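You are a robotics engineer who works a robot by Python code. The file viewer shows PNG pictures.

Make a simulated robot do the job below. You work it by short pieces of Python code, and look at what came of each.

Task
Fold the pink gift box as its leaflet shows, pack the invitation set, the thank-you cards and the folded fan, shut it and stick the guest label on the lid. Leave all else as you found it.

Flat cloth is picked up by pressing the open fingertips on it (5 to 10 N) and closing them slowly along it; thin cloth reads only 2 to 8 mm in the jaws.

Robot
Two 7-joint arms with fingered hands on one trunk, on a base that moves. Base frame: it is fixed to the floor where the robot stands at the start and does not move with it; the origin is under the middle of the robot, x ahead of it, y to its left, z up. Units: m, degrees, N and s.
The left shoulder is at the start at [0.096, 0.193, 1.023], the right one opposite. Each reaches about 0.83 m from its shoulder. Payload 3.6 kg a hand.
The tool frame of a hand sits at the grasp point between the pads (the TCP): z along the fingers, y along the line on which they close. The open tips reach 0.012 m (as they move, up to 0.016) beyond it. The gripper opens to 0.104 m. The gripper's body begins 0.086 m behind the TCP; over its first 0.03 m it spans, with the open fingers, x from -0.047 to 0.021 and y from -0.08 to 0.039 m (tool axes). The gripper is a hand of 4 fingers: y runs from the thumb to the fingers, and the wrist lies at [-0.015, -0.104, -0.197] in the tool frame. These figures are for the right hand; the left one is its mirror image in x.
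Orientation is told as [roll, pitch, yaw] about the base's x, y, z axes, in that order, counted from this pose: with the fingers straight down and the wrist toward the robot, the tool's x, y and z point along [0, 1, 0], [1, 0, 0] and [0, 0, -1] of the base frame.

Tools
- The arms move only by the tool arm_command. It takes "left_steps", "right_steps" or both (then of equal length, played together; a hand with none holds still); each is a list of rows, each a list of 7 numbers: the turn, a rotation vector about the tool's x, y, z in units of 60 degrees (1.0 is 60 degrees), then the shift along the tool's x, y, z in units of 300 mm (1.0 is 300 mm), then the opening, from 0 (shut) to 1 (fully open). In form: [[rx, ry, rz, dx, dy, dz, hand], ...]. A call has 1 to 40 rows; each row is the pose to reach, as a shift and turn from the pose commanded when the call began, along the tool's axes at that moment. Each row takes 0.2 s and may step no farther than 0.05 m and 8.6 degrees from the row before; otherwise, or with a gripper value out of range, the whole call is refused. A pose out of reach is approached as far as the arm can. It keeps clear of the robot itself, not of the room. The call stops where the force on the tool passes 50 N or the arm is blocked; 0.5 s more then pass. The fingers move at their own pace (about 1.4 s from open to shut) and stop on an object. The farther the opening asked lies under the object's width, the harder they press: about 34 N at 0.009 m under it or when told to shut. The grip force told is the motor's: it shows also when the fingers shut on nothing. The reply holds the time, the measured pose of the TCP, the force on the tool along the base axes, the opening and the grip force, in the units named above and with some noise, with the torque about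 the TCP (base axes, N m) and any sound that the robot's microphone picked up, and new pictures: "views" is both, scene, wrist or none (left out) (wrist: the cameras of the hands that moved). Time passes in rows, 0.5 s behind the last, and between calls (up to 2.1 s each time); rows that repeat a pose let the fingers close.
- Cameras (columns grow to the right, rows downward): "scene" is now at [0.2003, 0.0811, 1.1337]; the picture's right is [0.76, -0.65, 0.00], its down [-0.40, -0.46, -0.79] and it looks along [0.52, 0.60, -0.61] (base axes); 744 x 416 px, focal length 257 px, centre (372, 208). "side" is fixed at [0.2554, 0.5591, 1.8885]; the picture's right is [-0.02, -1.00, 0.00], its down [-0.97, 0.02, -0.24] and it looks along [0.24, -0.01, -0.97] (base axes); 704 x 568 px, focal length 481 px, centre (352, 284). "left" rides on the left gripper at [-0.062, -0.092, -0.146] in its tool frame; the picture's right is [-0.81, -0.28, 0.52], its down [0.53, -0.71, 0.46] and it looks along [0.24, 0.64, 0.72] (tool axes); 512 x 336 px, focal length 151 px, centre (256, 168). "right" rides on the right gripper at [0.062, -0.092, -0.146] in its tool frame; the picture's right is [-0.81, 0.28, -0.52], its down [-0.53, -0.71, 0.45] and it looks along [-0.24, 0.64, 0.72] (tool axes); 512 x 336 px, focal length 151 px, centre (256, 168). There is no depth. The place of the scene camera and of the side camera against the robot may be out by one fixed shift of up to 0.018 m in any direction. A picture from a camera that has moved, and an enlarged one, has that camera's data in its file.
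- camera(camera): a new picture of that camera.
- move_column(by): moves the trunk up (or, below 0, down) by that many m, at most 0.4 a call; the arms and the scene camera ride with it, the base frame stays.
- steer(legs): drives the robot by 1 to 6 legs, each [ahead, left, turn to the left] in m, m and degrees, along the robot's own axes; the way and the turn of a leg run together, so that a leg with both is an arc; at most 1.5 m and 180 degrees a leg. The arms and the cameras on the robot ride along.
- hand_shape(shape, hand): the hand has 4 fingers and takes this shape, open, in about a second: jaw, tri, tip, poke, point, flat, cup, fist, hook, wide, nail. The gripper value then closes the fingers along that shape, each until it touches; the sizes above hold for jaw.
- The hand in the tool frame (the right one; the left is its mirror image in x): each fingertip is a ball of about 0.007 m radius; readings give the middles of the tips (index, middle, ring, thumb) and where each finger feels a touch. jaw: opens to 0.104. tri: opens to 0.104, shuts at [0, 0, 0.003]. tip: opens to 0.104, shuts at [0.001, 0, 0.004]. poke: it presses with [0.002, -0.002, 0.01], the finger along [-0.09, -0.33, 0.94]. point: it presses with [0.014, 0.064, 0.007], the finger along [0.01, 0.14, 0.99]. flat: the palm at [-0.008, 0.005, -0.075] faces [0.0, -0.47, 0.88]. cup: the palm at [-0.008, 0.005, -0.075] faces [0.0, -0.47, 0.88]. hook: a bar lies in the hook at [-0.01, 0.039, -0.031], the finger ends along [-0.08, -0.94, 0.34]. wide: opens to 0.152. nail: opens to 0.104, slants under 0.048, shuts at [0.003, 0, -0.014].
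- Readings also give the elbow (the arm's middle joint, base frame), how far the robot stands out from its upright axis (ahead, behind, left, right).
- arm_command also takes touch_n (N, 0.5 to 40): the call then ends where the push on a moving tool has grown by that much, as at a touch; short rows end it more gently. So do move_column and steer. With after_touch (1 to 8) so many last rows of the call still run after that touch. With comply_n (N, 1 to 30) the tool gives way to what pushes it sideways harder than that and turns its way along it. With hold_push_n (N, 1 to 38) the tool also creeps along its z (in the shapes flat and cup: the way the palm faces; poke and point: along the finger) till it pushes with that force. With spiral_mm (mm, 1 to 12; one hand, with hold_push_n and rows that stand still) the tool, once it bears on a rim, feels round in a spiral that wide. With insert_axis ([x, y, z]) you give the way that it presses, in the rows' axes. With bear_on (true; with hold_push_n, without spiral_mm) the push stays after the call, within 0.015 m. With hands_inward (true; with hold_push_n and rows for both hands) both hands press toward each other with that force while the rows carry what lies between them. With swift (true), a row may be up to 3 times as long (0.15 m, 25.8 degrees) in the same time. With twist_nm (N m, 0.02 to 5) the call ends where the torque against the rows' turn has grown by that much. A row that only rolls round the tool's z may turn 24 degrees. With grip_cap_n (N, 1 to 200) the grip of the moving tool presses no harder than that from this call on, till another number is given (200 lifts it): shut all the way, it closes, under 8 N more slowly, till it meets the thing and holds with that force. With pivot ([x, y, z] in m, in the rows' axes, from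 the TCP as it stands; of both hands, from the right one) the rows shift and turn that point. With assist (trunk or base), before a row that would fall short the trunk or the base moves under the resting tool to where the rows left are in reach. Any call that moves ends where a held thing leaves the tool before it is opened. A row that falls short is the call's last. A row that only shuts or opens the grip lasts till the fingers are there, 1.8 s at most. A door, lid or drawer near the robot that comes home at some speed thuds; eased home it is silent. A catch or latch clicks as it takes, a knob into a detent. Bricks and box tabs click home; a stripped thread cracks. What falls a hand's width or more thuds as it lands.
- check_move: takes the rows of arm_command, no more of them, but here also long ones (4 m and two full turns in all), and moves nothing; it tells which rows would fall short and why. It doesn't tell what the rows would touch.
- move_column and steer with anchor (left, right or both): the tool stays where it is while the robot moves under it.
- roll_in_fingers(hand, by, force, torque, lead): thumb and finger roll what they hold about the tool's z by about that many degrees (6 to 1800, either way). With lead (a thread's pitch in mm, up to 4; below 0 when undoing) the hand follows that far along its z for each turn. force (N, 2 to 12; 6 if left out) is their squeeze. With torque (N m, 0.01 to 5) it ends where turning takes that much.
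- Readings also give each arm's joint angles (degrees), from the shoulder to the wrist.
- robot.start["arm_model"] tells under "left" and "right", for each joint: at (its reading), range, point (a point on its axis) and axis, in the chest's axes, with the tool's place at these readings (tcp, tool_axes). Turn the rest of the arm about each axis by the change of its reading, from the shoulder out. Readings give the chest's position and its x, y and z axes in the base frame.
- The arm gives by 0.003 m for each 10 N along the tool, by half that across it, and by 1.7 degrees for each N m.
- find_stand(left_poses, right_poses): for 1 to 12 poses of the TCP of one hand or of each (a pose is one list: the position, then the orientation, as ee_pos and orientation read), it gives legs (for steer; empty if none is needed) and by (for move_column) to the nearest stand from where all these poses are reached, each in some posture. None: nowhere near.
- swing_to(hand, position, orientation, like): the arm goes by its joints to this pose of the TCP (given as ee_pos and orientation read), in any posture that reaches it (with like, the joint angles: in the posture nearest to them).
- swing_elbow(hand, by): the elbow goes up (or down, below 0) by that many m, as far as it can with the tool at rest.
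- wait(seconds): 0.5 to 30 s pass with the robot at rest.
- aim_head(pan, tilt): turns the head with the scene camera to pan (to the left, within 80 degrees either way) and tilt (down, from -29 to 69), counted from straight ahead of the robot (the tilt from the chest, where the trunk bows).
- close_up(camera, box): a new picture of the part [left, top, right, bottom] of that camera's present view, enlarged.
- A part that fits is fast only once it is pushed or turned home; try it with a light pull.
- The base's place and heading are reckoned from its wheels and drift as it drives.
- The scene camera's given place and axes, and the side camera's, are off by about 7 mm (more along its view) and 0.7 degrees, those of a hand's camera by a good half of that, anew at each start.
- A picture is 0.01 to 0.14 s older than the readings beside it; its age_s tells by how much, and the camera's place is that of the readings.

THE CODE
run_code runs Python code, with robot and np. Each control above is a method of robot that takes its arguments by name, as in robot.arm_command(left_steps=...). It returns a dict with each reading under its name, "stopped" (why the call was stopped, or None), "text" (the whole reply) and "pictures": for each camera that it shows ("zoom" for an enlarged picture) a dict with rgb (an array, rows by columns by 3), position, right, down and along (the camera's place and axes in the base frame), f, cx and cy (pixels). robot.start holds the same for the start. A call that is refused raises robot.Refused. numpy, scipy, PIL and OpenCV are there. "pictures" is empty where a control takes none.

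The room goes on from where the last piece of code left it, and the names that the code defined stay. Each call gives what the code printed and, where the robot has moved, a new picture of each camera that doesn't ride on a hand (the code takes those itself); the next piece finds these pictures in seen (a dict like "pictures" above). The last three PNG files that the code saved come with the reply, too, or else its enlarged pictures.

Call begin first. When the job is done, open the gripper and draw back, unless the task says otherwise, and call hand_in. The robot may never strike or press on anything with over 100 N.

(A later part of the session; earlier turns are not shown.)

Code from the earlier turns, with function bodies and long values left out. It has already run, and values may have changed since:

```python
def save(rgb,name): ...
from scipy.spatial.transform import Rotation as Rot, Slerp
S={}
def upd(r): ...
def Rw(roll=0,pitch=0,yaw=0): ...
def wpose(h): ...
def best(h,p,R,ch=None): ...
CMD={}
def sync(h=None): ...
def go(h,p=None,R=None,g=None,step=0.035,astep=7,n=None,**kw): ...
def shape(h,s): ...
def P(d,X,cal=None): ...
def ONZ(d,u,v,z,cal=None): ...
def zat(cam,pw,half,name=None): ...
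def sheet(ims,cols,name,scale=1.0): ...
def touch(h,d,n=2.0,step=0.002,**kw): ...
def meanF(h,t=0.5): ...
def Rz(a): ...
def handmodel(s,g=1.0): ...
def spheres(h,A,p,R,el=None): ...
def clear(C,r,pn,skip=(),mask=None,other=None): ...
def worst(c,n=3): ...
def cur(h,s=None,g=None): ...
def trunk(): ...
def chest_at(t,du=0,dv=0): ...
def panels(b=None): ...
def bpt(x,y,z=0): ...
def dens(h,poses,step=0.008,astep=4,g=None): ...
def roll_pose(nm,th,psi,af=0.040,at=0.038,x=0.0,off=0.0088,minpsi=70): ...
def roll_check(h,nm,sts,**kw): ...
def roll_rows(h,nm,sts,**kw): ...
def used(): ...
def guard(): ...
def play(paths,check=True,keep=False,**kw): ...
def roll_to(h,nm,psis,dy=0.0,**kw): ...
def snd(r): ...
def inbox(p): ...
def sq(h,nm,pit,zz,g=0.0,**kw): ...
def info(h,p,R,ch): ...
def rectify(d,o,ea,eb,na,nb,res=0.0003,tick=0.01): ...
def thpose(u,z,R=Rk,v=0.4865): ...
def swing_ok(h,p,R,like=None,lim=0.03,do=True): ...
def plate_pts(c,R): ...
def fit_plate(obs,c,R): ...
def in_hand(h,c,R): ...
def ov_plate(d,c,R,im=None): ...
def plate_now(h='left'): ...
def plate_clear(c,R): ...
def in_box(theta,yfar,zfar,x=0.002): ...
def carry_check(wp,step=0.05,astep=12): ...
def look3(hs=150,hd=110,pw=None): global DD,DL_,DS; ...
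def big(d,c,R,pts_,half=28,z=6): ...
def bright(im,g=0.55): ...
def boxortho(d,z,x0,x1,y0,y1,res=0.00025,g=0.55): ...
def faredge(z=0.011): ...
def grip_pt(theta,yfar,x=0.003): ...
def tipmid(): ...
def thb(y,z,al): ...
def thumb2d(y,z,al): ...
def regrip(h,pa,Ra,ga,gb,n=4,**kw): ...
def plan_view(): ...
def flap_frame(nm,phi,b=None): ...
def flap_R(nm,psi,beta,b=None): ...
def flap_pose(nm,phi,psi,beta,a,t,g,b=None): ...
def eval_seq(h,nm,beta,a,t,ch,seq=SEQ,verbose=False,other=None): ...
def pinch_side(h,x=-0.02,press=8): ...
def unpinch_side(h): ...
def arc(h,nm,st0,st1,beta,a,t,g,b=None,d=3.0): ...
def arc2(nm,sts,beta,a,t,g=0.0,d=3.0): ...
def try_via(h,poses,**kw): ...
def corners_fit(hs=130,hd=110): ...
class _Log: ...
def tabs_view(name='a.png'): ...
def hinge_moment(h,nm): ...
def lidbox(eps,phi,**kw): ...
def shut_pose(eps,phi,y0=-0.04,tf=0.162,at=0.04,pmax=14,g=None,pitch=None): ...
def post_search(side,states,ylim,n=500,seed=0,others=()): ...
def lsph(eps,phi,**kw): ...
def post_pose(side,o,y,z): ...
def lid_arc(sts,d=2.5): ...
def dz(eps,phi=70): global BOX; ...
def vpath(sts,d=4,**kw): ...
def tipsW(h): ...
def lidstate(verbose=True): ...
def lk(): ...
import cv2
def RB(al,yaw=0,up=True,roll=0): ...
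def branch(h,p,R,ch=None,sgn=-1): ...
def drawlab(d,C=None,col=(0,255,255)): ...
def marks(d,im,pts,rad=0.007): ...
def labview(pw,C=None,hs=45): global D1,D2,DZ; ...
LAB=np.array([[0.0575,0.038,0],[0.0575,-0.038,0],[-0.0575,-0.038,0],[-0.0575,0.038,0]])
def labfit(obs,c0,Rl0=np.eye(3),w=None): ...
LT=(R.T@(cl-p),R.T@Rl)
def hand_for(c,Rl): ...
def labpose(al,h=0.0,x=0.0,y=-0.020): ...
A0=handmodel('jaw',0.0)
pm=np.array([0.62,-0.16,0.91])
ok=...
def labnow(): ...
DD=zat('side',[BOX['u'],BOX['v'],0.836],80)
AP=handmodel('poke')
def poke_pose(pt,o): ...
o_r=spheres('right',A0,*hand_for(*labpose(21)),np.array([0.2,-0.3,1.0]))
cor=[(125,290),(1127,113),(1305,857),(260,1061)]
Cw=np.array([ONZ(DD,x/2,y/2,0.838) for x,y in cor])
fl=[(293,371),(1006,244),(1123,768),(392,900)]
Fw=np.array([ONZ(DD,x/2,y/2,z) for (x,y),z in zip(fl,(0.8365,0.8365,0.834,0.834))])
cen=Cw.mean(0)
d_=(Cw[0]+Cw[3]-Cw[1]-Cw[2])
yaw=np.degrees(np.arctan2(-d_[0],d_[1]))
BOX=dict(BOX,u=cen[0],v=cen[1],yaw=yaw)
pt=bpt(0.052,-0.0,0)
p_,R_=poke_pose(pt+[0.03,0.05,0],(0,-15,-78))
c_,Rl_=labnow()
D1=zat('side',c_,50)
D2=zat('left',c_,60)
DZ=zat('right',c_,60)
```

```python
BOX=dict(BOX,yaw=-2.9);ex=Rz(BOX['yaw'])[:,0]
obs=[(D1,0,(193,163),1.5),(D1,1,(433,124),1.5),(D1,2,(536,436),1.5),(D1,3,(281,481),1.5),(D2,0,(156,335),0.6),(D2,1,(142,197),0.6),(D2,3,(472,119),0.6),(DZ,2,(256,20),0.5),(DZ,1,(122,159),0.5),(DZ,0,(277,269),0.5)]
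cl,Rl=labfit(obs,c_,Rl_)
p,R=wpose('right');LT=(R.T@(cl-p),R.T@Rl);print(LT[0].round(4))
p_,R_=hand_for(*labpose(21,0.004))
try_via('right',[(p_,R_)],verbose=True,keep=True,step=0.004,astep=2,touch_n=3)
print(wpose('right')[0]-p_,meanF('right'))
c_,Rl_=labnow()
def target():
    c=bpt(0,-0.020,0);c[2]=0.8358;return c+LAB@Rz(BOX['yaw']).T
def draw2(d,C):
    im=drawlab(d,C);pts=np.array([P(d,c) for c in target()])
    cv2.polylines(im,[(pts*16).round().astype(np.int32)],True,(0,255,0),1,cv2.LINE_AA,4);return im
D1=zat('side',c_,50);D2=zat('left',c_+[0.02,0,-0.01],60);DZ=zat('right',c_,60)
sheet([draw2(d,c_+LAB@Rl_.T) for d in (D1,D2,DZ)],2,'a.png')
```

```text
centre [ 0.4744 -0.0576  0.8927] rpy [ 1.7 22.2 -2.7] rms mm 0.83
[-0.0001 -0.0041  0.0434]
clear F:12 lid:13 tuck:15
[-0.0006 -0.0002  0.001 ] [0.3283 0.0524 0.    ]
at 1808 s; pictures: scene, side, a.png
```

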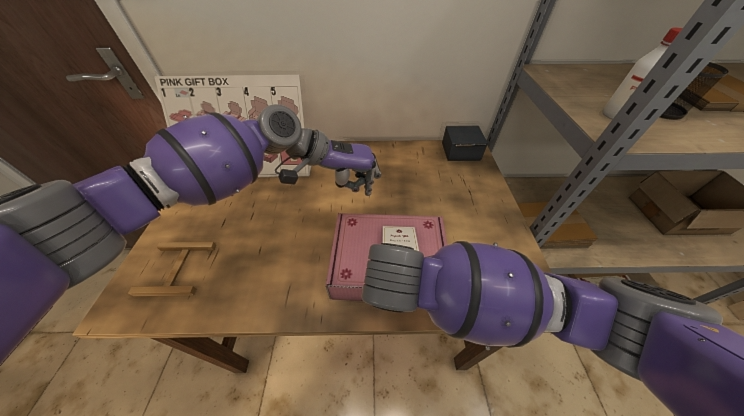

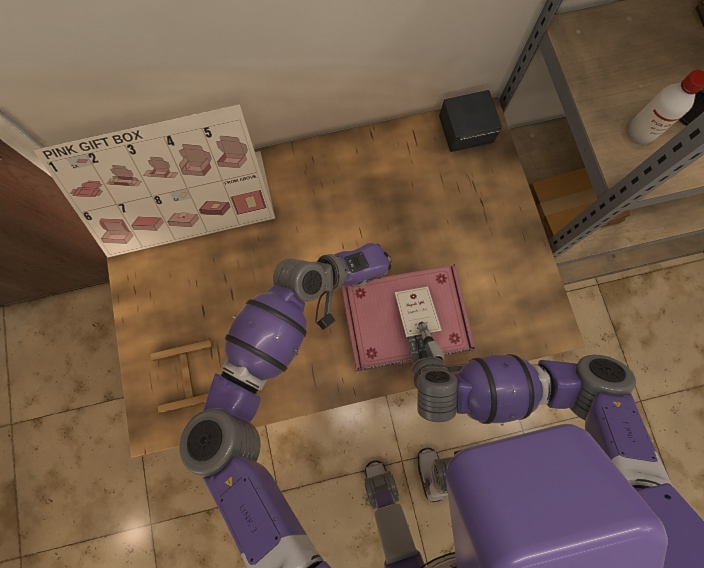

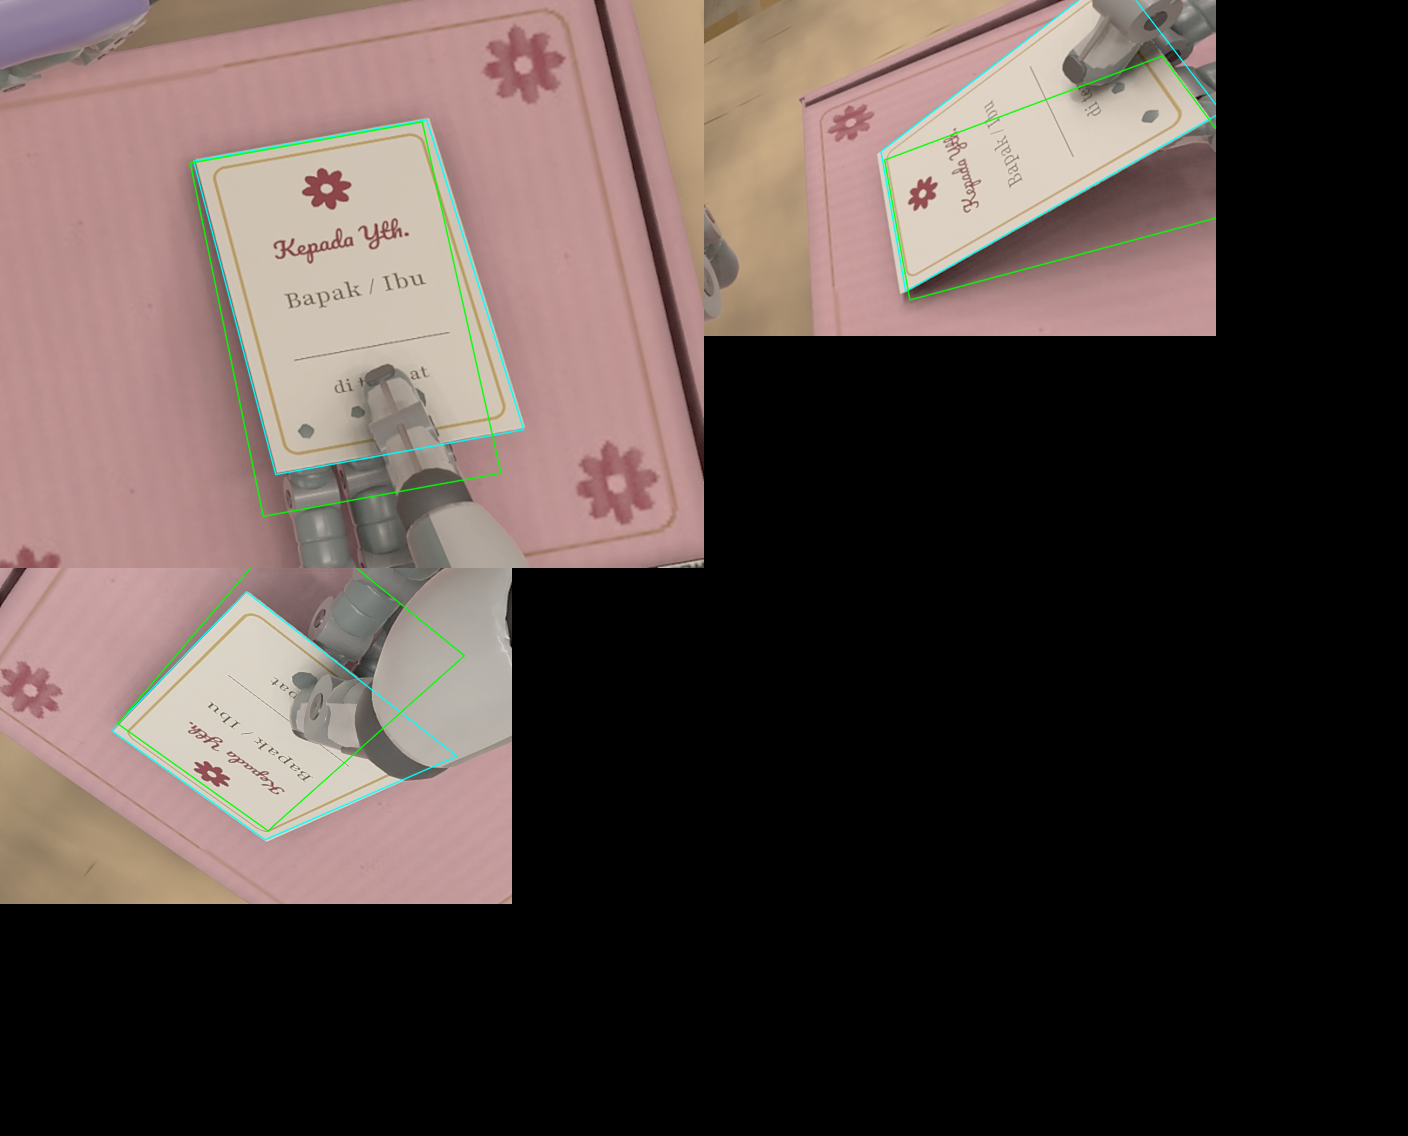

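```python
p,R=CMD['right']
go('right',p+[0,0,-0.0058],R,step=0.0015,keep=True,touch_n=2)
print(wpose('right')[0]-p_,meanF('right'),S['right_fingertips'])
pt=bpt(0.0515,-0.020,0);pt[2]=0.8462
pl,Rpl=poke_pose(pt,(0,-15,-78))
try_via('left',[(pl+[0,0,0.05],Rpl),(pl+[0,0,0.010],Rpl)],verbose=True,keep=True,step=0.015)
print(tipsW('left')[0]-pt)
c_,Rl_=labnow()
def lv():
    global D1,D2,DZ
    c=target().mean(0)
    D1=zat('side',c,50);D2=zat('left',c+[0.02,0,0.01],75);DZ=zat('right',c+[0.01,0,0.01],60);D4=zat('scene',c,45)
    ims=[]
    for d in (D1,D4,D2,DZ):
        im=np.ascontiguousarray(bright(d['rgb'])).copy();pts=np.array([P(d,c) for c in target()])
        cv2.polylines(im,[(pts*16).round().astype(np.int32)],True,(0,255,0),1,cv2.LINE_AA,4);ims.append(im)
    sheet(ims,2,'a.png')
lv()
```

```text
[ 0.0002 -0.0013 -0.0055] [ 0.25    0.0691 -0.03  ] [[0.0063, 0.0046, 0.0046], [-0.011, 0.0046, 0.0031], [-0.0285, 0.0025, 0.0], [0.0002, -0.0068, 0.0023]]
clear lid:13 B:42 other:57
[-0.0015  0.0005  0.0106]
at 1812 s; pictures: scene, side, a.png
```

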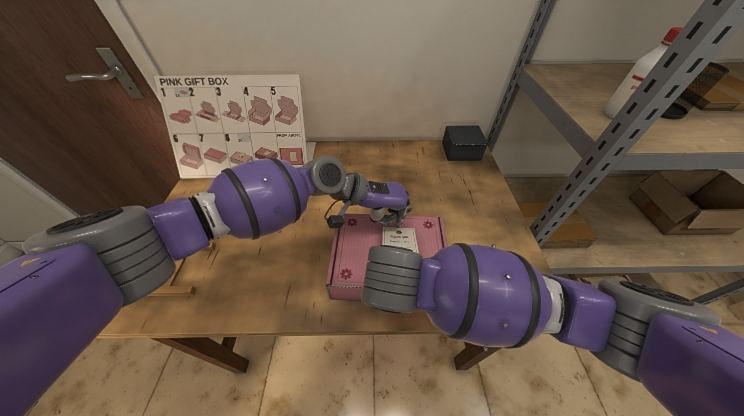

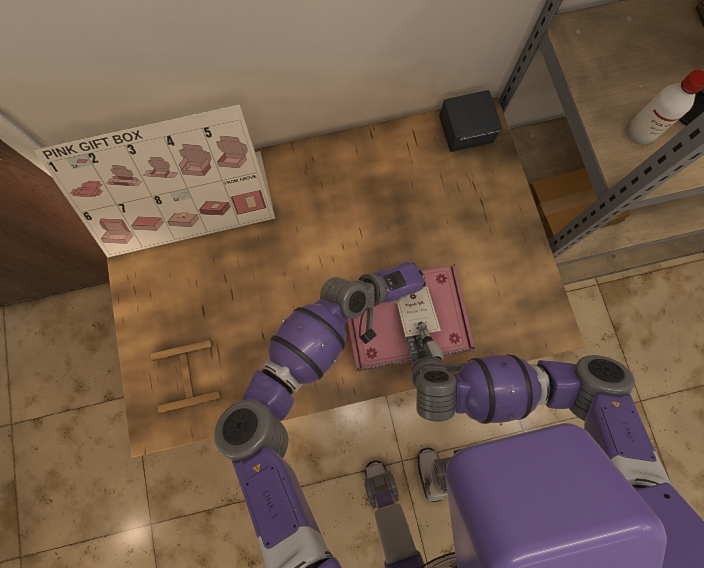

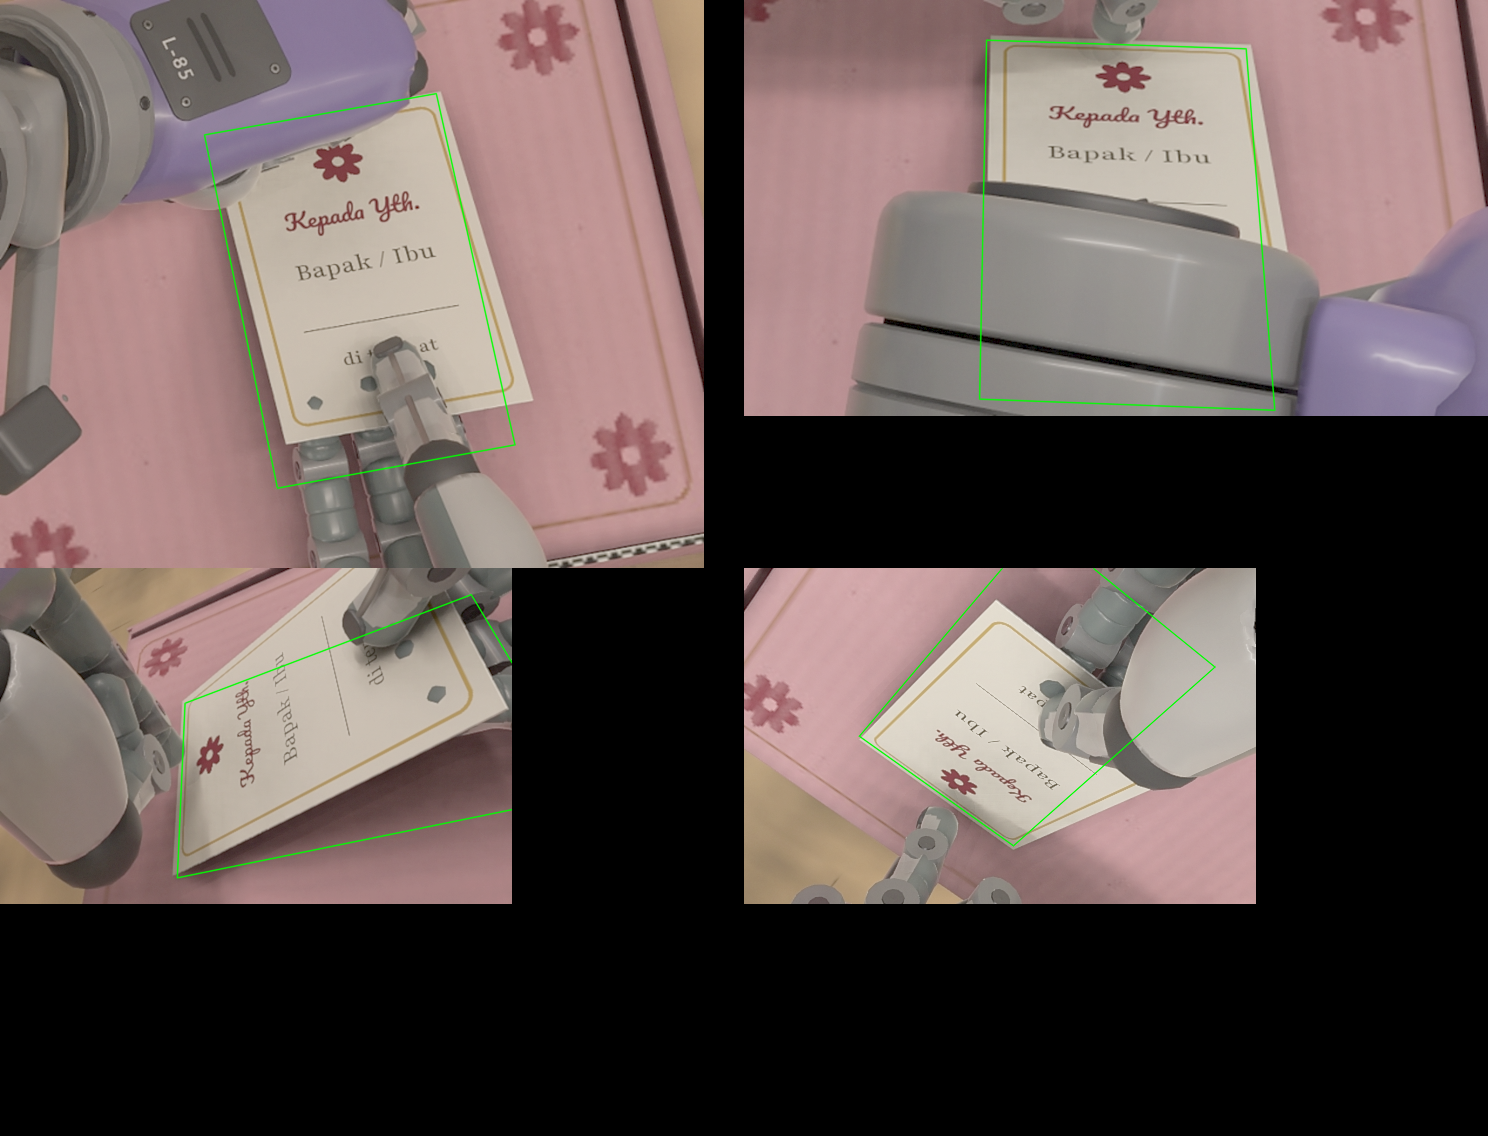

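```python
go('left',pl-0.001*ex+[0,0,0.006],Rpl,step=0.002,keep=True)
r=touch('left',[0,0,-0.012],n=2.0,step=0.001,keep=True)
print(inbox(tipsW('left')[0]),tipsW('left')[0][2],meanF('left'),meanF('right'),S['right_fingertips'])
lv()
```

```text
stopped: stopped in row 9 (left hand): the force on the tool changed by as much as was asked; the commanded pose now lies on the row's line, as far along as the tool got
[ 0.0511 -0.0181  0.0824] 0.8449020941979267 [-0.0748 -0.301   0.33  ] [ 0.1257 -0.2724 -0.01  ] [[0.0063, 0.0046, 0.0046], [-0.011, 0.0046, 0.0031], [-0.0278, 0.0009, -0.0002], [0.0002, -0.0068, 0.0023]]
at 1816 s; pictures: scene, side, a.png
```

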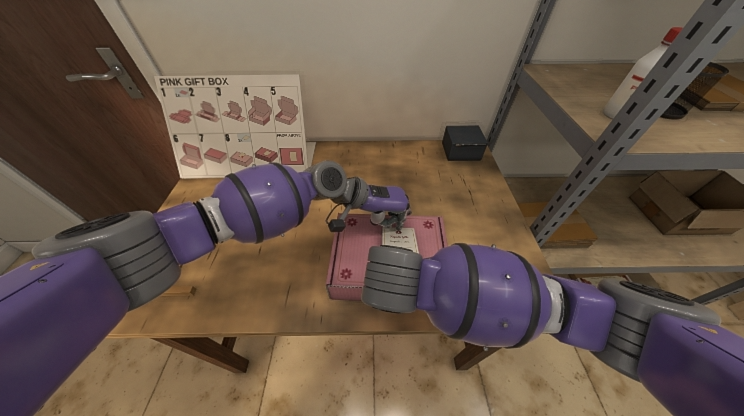

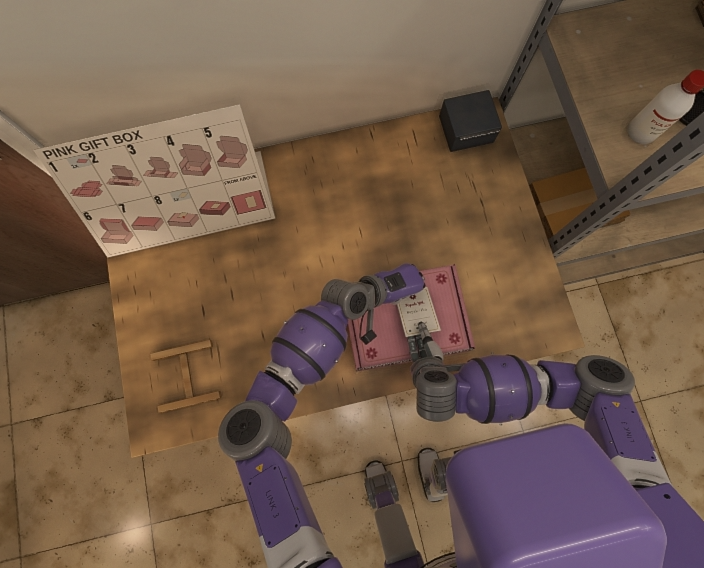

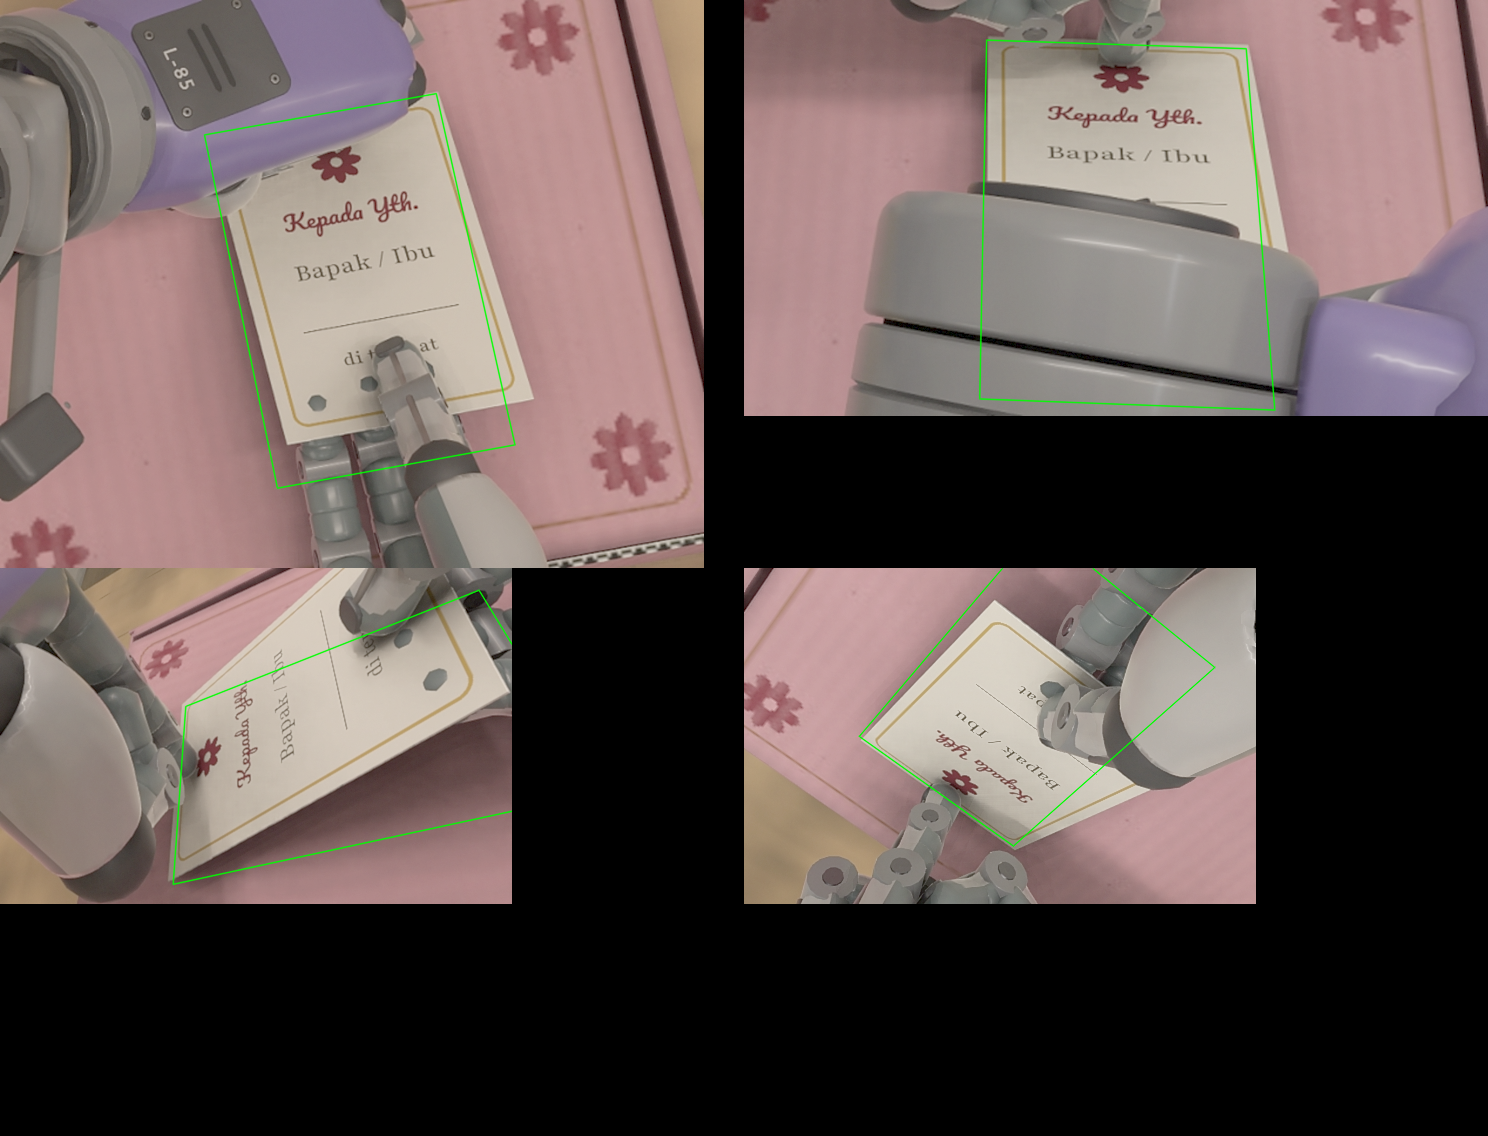

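```python
def pin(n=3,maxit=4):
    for i in range(maxit):
        F=meanF('left')
        if F[2]>n-0.8: break
        p,R=CMD['left'];go('left',p+[0,0,-min(0.0012,(n-F[2])*0.0003)],R,n=3,keep=True)
    print('pin',meanF('left').round(1),tipsW('left')[0][2].round(4))
pin(3)
p,R=CMD['right'];pR0,RR0=p.copy(),R.copy()
r=play({'right':[(p-R[:,1]*(0.052*g_+0.001),R,g_) for g_ in (0.04,0.08,0.12,0.16,0.2,0.24,0.28,0.32,0.32)]},keep=True)
print(r['stopped'],np.array([inbox(t) for t in tipsW('right')]).round(4),meanF('left'),meanF('right'))
lv()
```

```text
pin [ 0.3 -0.2  2.3] 0.8456
None [[-0.0354 -0.0292  0.1045]
 [-0.037  -0.0123  0.1023]
 [-0.0402  0.0047  0.1019]
 [-0.0175 -0.0176  0.147 ]] [0.3905 0.7242 1.    ] [-0.1753 -0.0545 -0.17  ]
at 1824 s; pictures: scene, side, a.png
```

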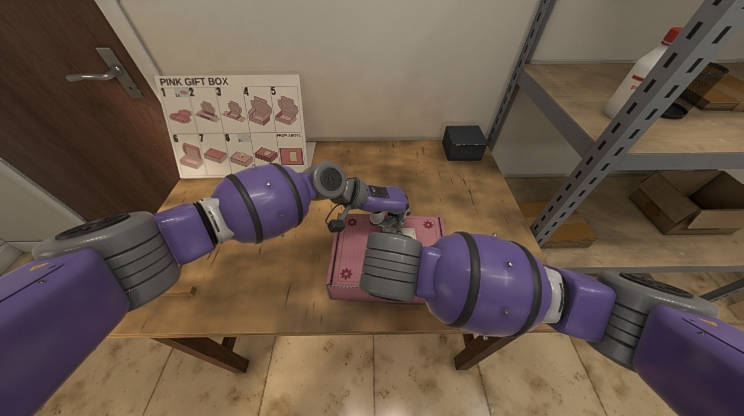

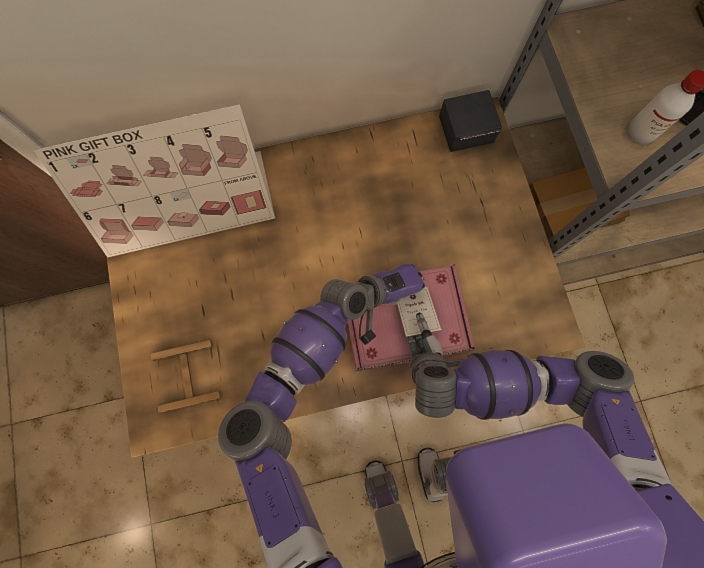

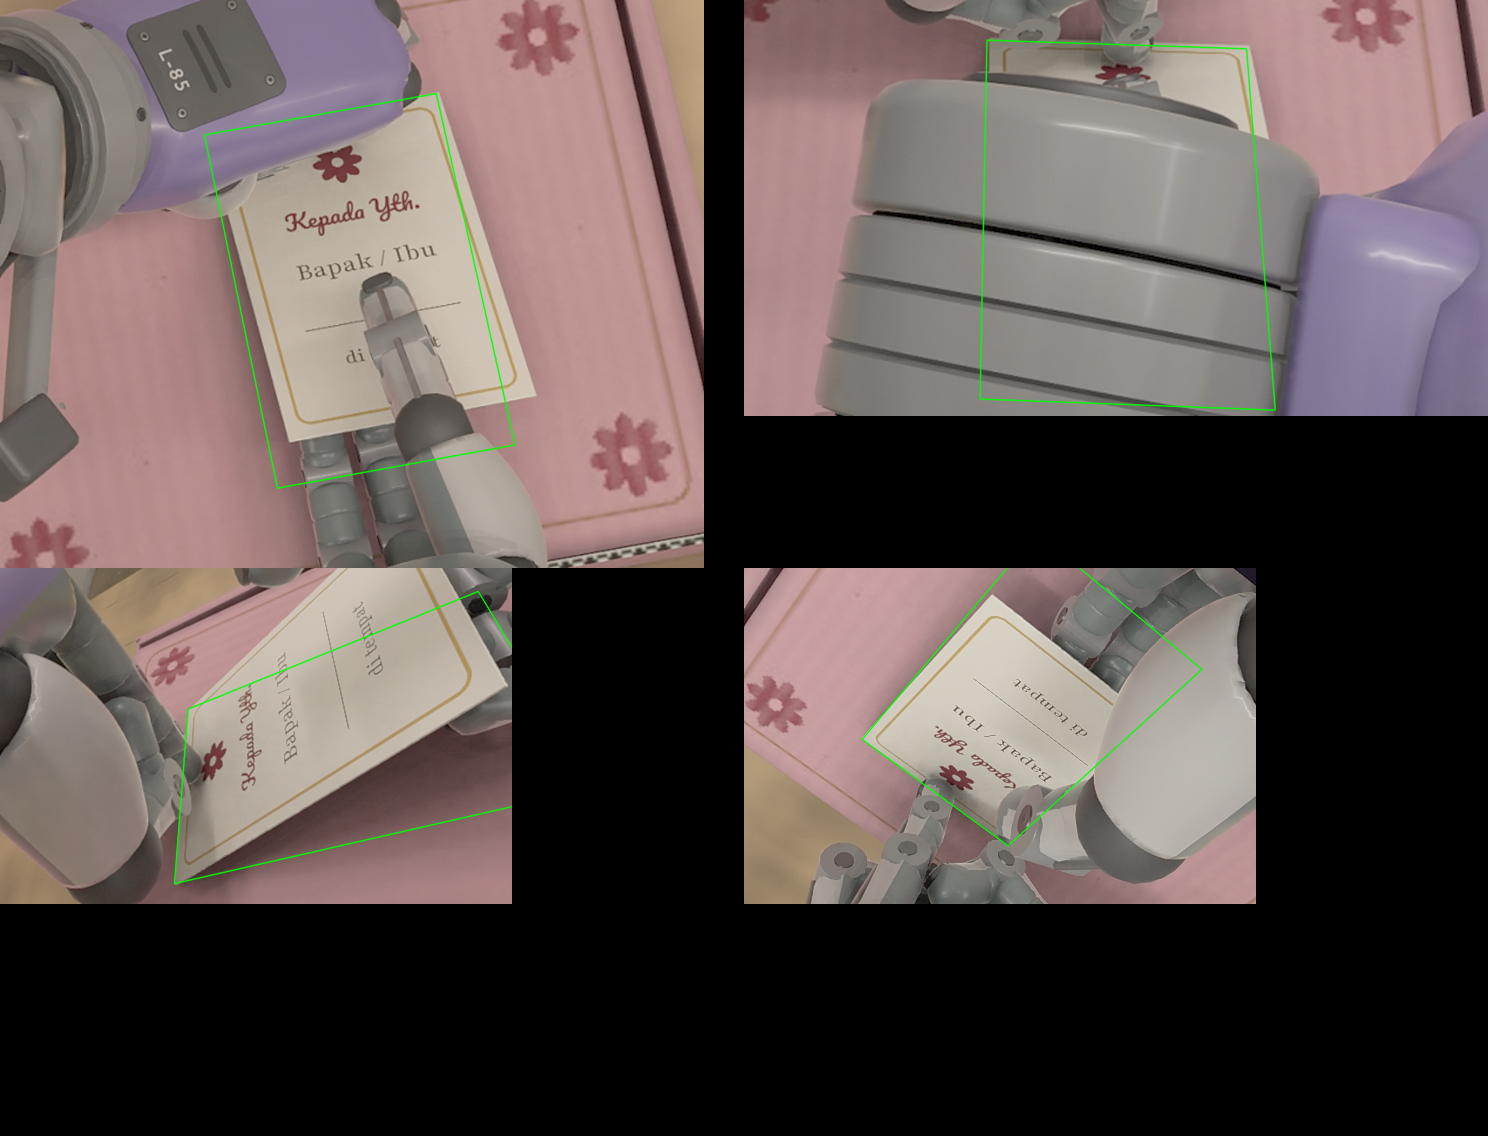

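```python
p0_,R0_=CMD['right'];ft=np.array([-0.002,0.007+0.052*0.32,0.004]);f0=p0_+R0_@ft;print(inbox(f0))
R1_=RB(40,BOX['yaw'])
rv=Rot.from_matrix(R1_@R0_.T).as_rotvec()
f1=bpt(-0.043,inbox(f0)[1],0.0845)
pL0,RL0=CMD['left'];N=10;PR=[];PL=[]
A3=handmodel('jaw',0.32);oL=cur('left')
for k in range(1,N+1):
    t=k/N;R=Rot.from_rotvec(rv*t).as_matrix()@R0_;f=f0+(f1-f0)*t
    PR.append((f-R@ft,R,0.32));PL.append((pL0+[0,0,-0.0021*t],RL0))
    C,rr,tg=spheres('right',A3,PR[-1][0],R)
    if k%3==1: print(k,worst(clear(C,rr,panels(),other=oL),3),'other',round(clear(C,rr,{},other=oL)['other'],3))
r=play({'right':PR,'left':PL},keep=True,touch_n=6)
print(r['stopped'],np.array([inbox(t) for t in tipsW('right')]).round(4),meanF('left'),meanF('right'))
lv()
```

```text
[-0.0362 -0.0194  0.1   ]
1 lid:14 F:17 tuck:19 other 0.045
4 lid:11 F:17 tuck:19 other 0.042
7 lid:8 F:16 tuck:18 other 0.04
10 lid:6 F:15 tuck:16 other 0.039
None [[-0.0421 -0.0285  0.0855]
 [-0.0427 -0.0114  0.0855]
 [-0.0459  0.005   0.0872]
 [-0.0131 -0.0233  0.1228]] [-0.007  -0.3667  2.01  ] [-0.028  -0.3213 -0.27  ]
at 1828 s; pictures: scene, side, a.png
```

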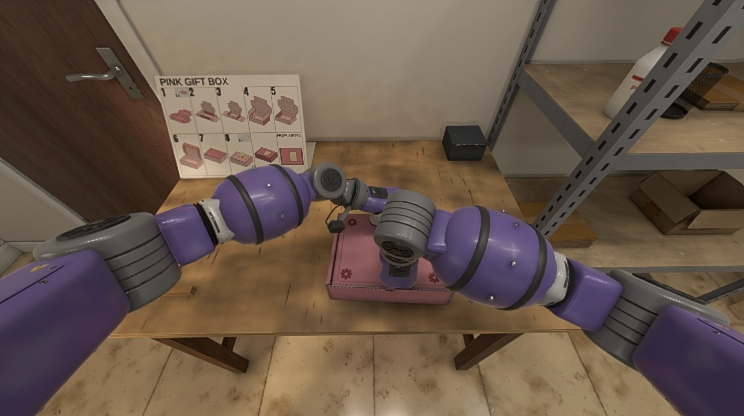

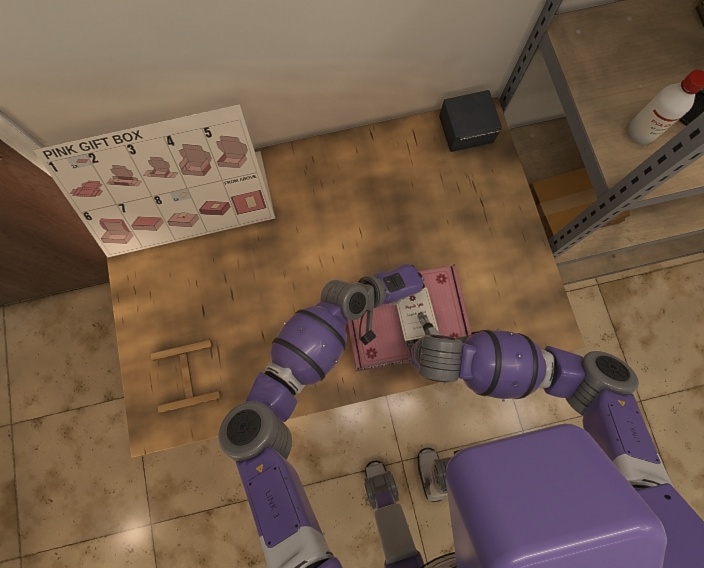

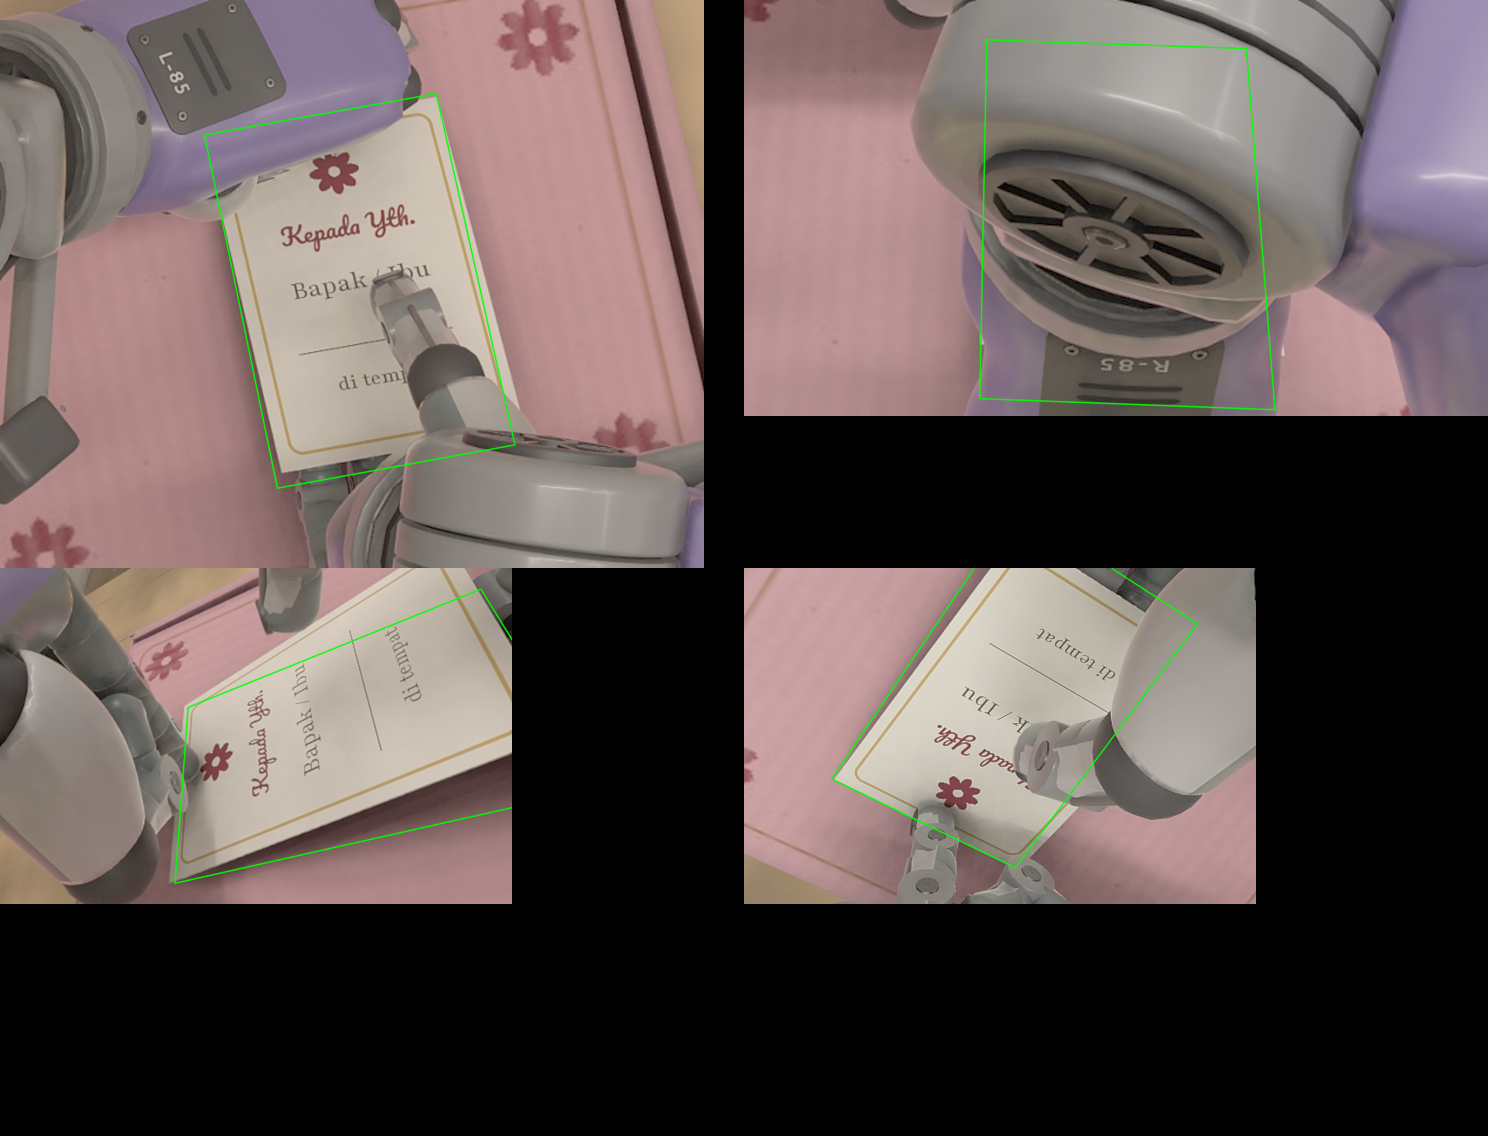

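```python
pin(3)
p0_,R0_=CMD['right'];pL0,RL0=CMD['left'];N=14
PR=[(p0_-0.028*ex*k/N+[0,0,-0.003*min(1,2*k/N)],R0_,0.32) for k in range(1,N+1)]
PL=[(pL0+[0,0,-0.0012*k/N],RL0) for k in range(1,N+1)]
r=play({'right':PR,'left':PL},keep=True,touch_n=6)
print(r['stopped'],np.array([inbox(t) for t in tipsW('right')]).round(4),meanF('left'),meanF('right'))
p,R=CMD['right']
try_via('right',[(p-0.01*ex+[0,0,0.03],R),(np.array([0.42,-0.20,0.95]),RB(35,0))],verbose=True,keep=True,lim=0.001)
lv()
```

```text
pin [0.1 0.8 3. ] 0.8428
None [[-0.071  -0.0277  0.0824]
 [-0.0708 -0.0106  0.0819]
 [-0.0749  0.0058  0.0843]
 [-0.042  -0.0226  0.1198]] [-0.4427  0.8926  4.38  ] [ 0.4987 -0.2501  0.83  ]
clear F:17 lid:18 tuck:20
at 1837 s; pictures: scene, side, a.png
```

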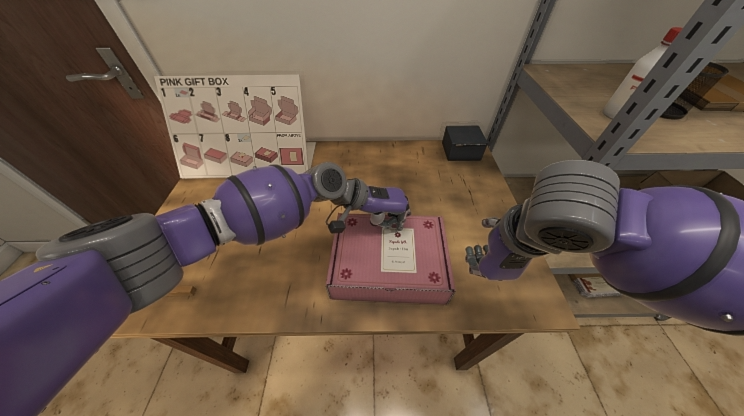

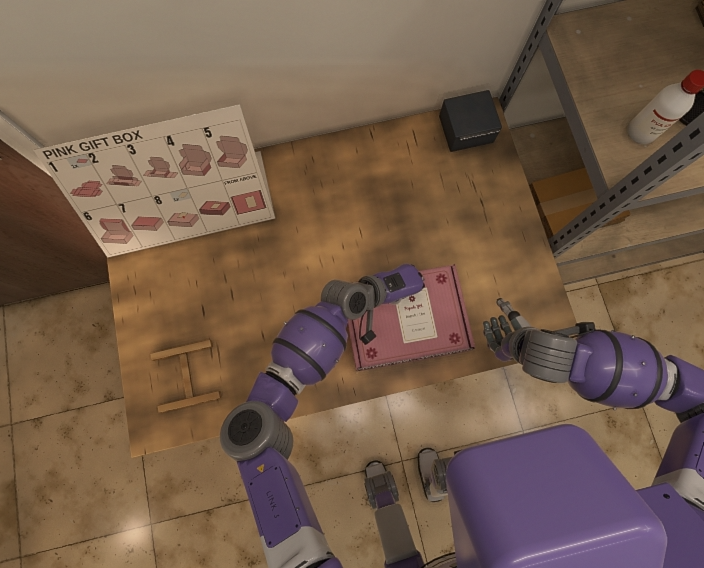

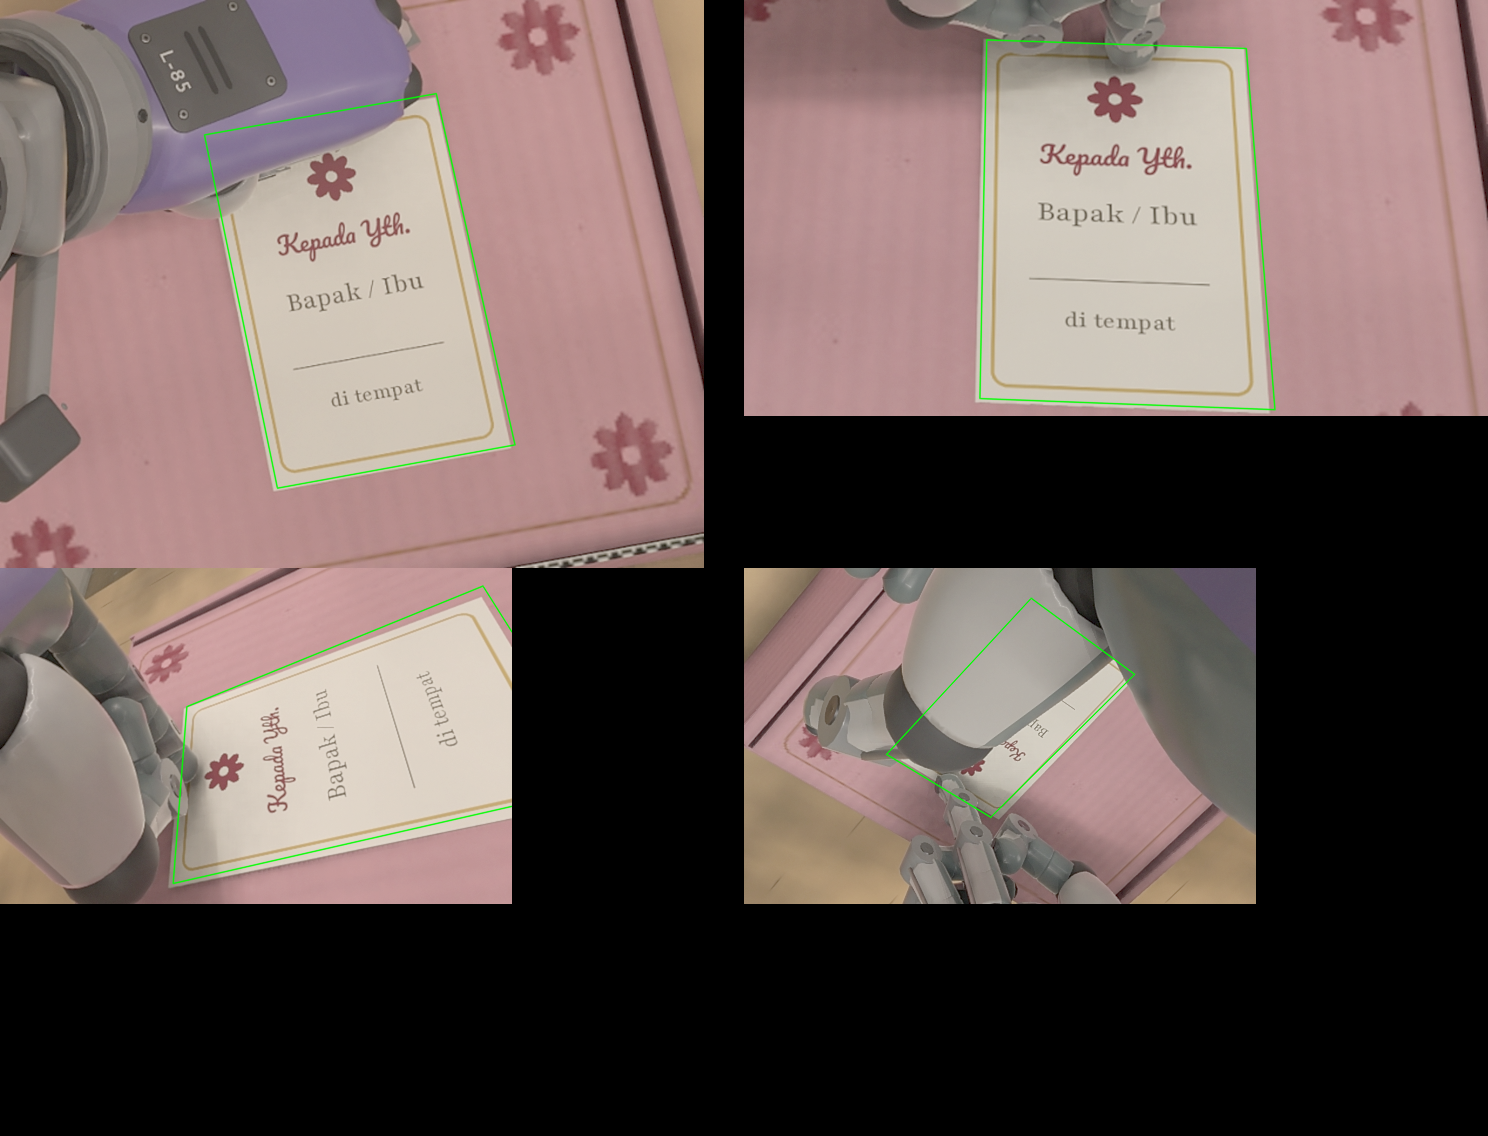

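```python
def lidz(x): return 0.8371-(0.097-x)*0.021
def press_at(x,y,n=9,dwell=1.0):
    pt=bpt(x,y,0);pt[2]=lidz(x)+0.007
    p_,R_=poke_pose(pt,(0,-15,-78))
    p,R=CMD['left']
    play({'left':dens('left',[(np.array([p[0],p[1],max(p[2],p_[2])+0.008]),R),(p_+[0,0,0.008],R_),(p_+[0,0,0.003],R_)],0.012,4)},keep=True)
    r=touch('left',[0,0,-0.008],n=4,step=0.001,keep=True)
    for i in range(4):
        F=meanF('left')
        if F[2]>n-1.5: break
        p,R=CMD['left'];go('left',p+[0,0,-min(0.002,(n-F[2])*0.0003)],R,n=3,keep=True)
    upd(robot.wait(seconds=dwell));F=meanF('left')
    print((x,y),'F',F.round(1),'tip',inbox(tipsW('left')[0]).round(4))
import io,contextlib
pin(9);upd(robot.wait(seconds=1.0))
press_at(0,-0.02,10,1.5)
lv()
```

```text
pin [-1.3 -1.1  9.6] 0.8408
stopped: stopped in row 8 (left hand): the force on the tool changed by as much as was asked; the commanded pose now lies on the row's line, as far along as the tool got
(0, -0.02) F [-2.5  1.9  9.6] tip [-0.0065 -0.0115  0.079 ]
at 1855 s; pictures: scene, side, a.png
```

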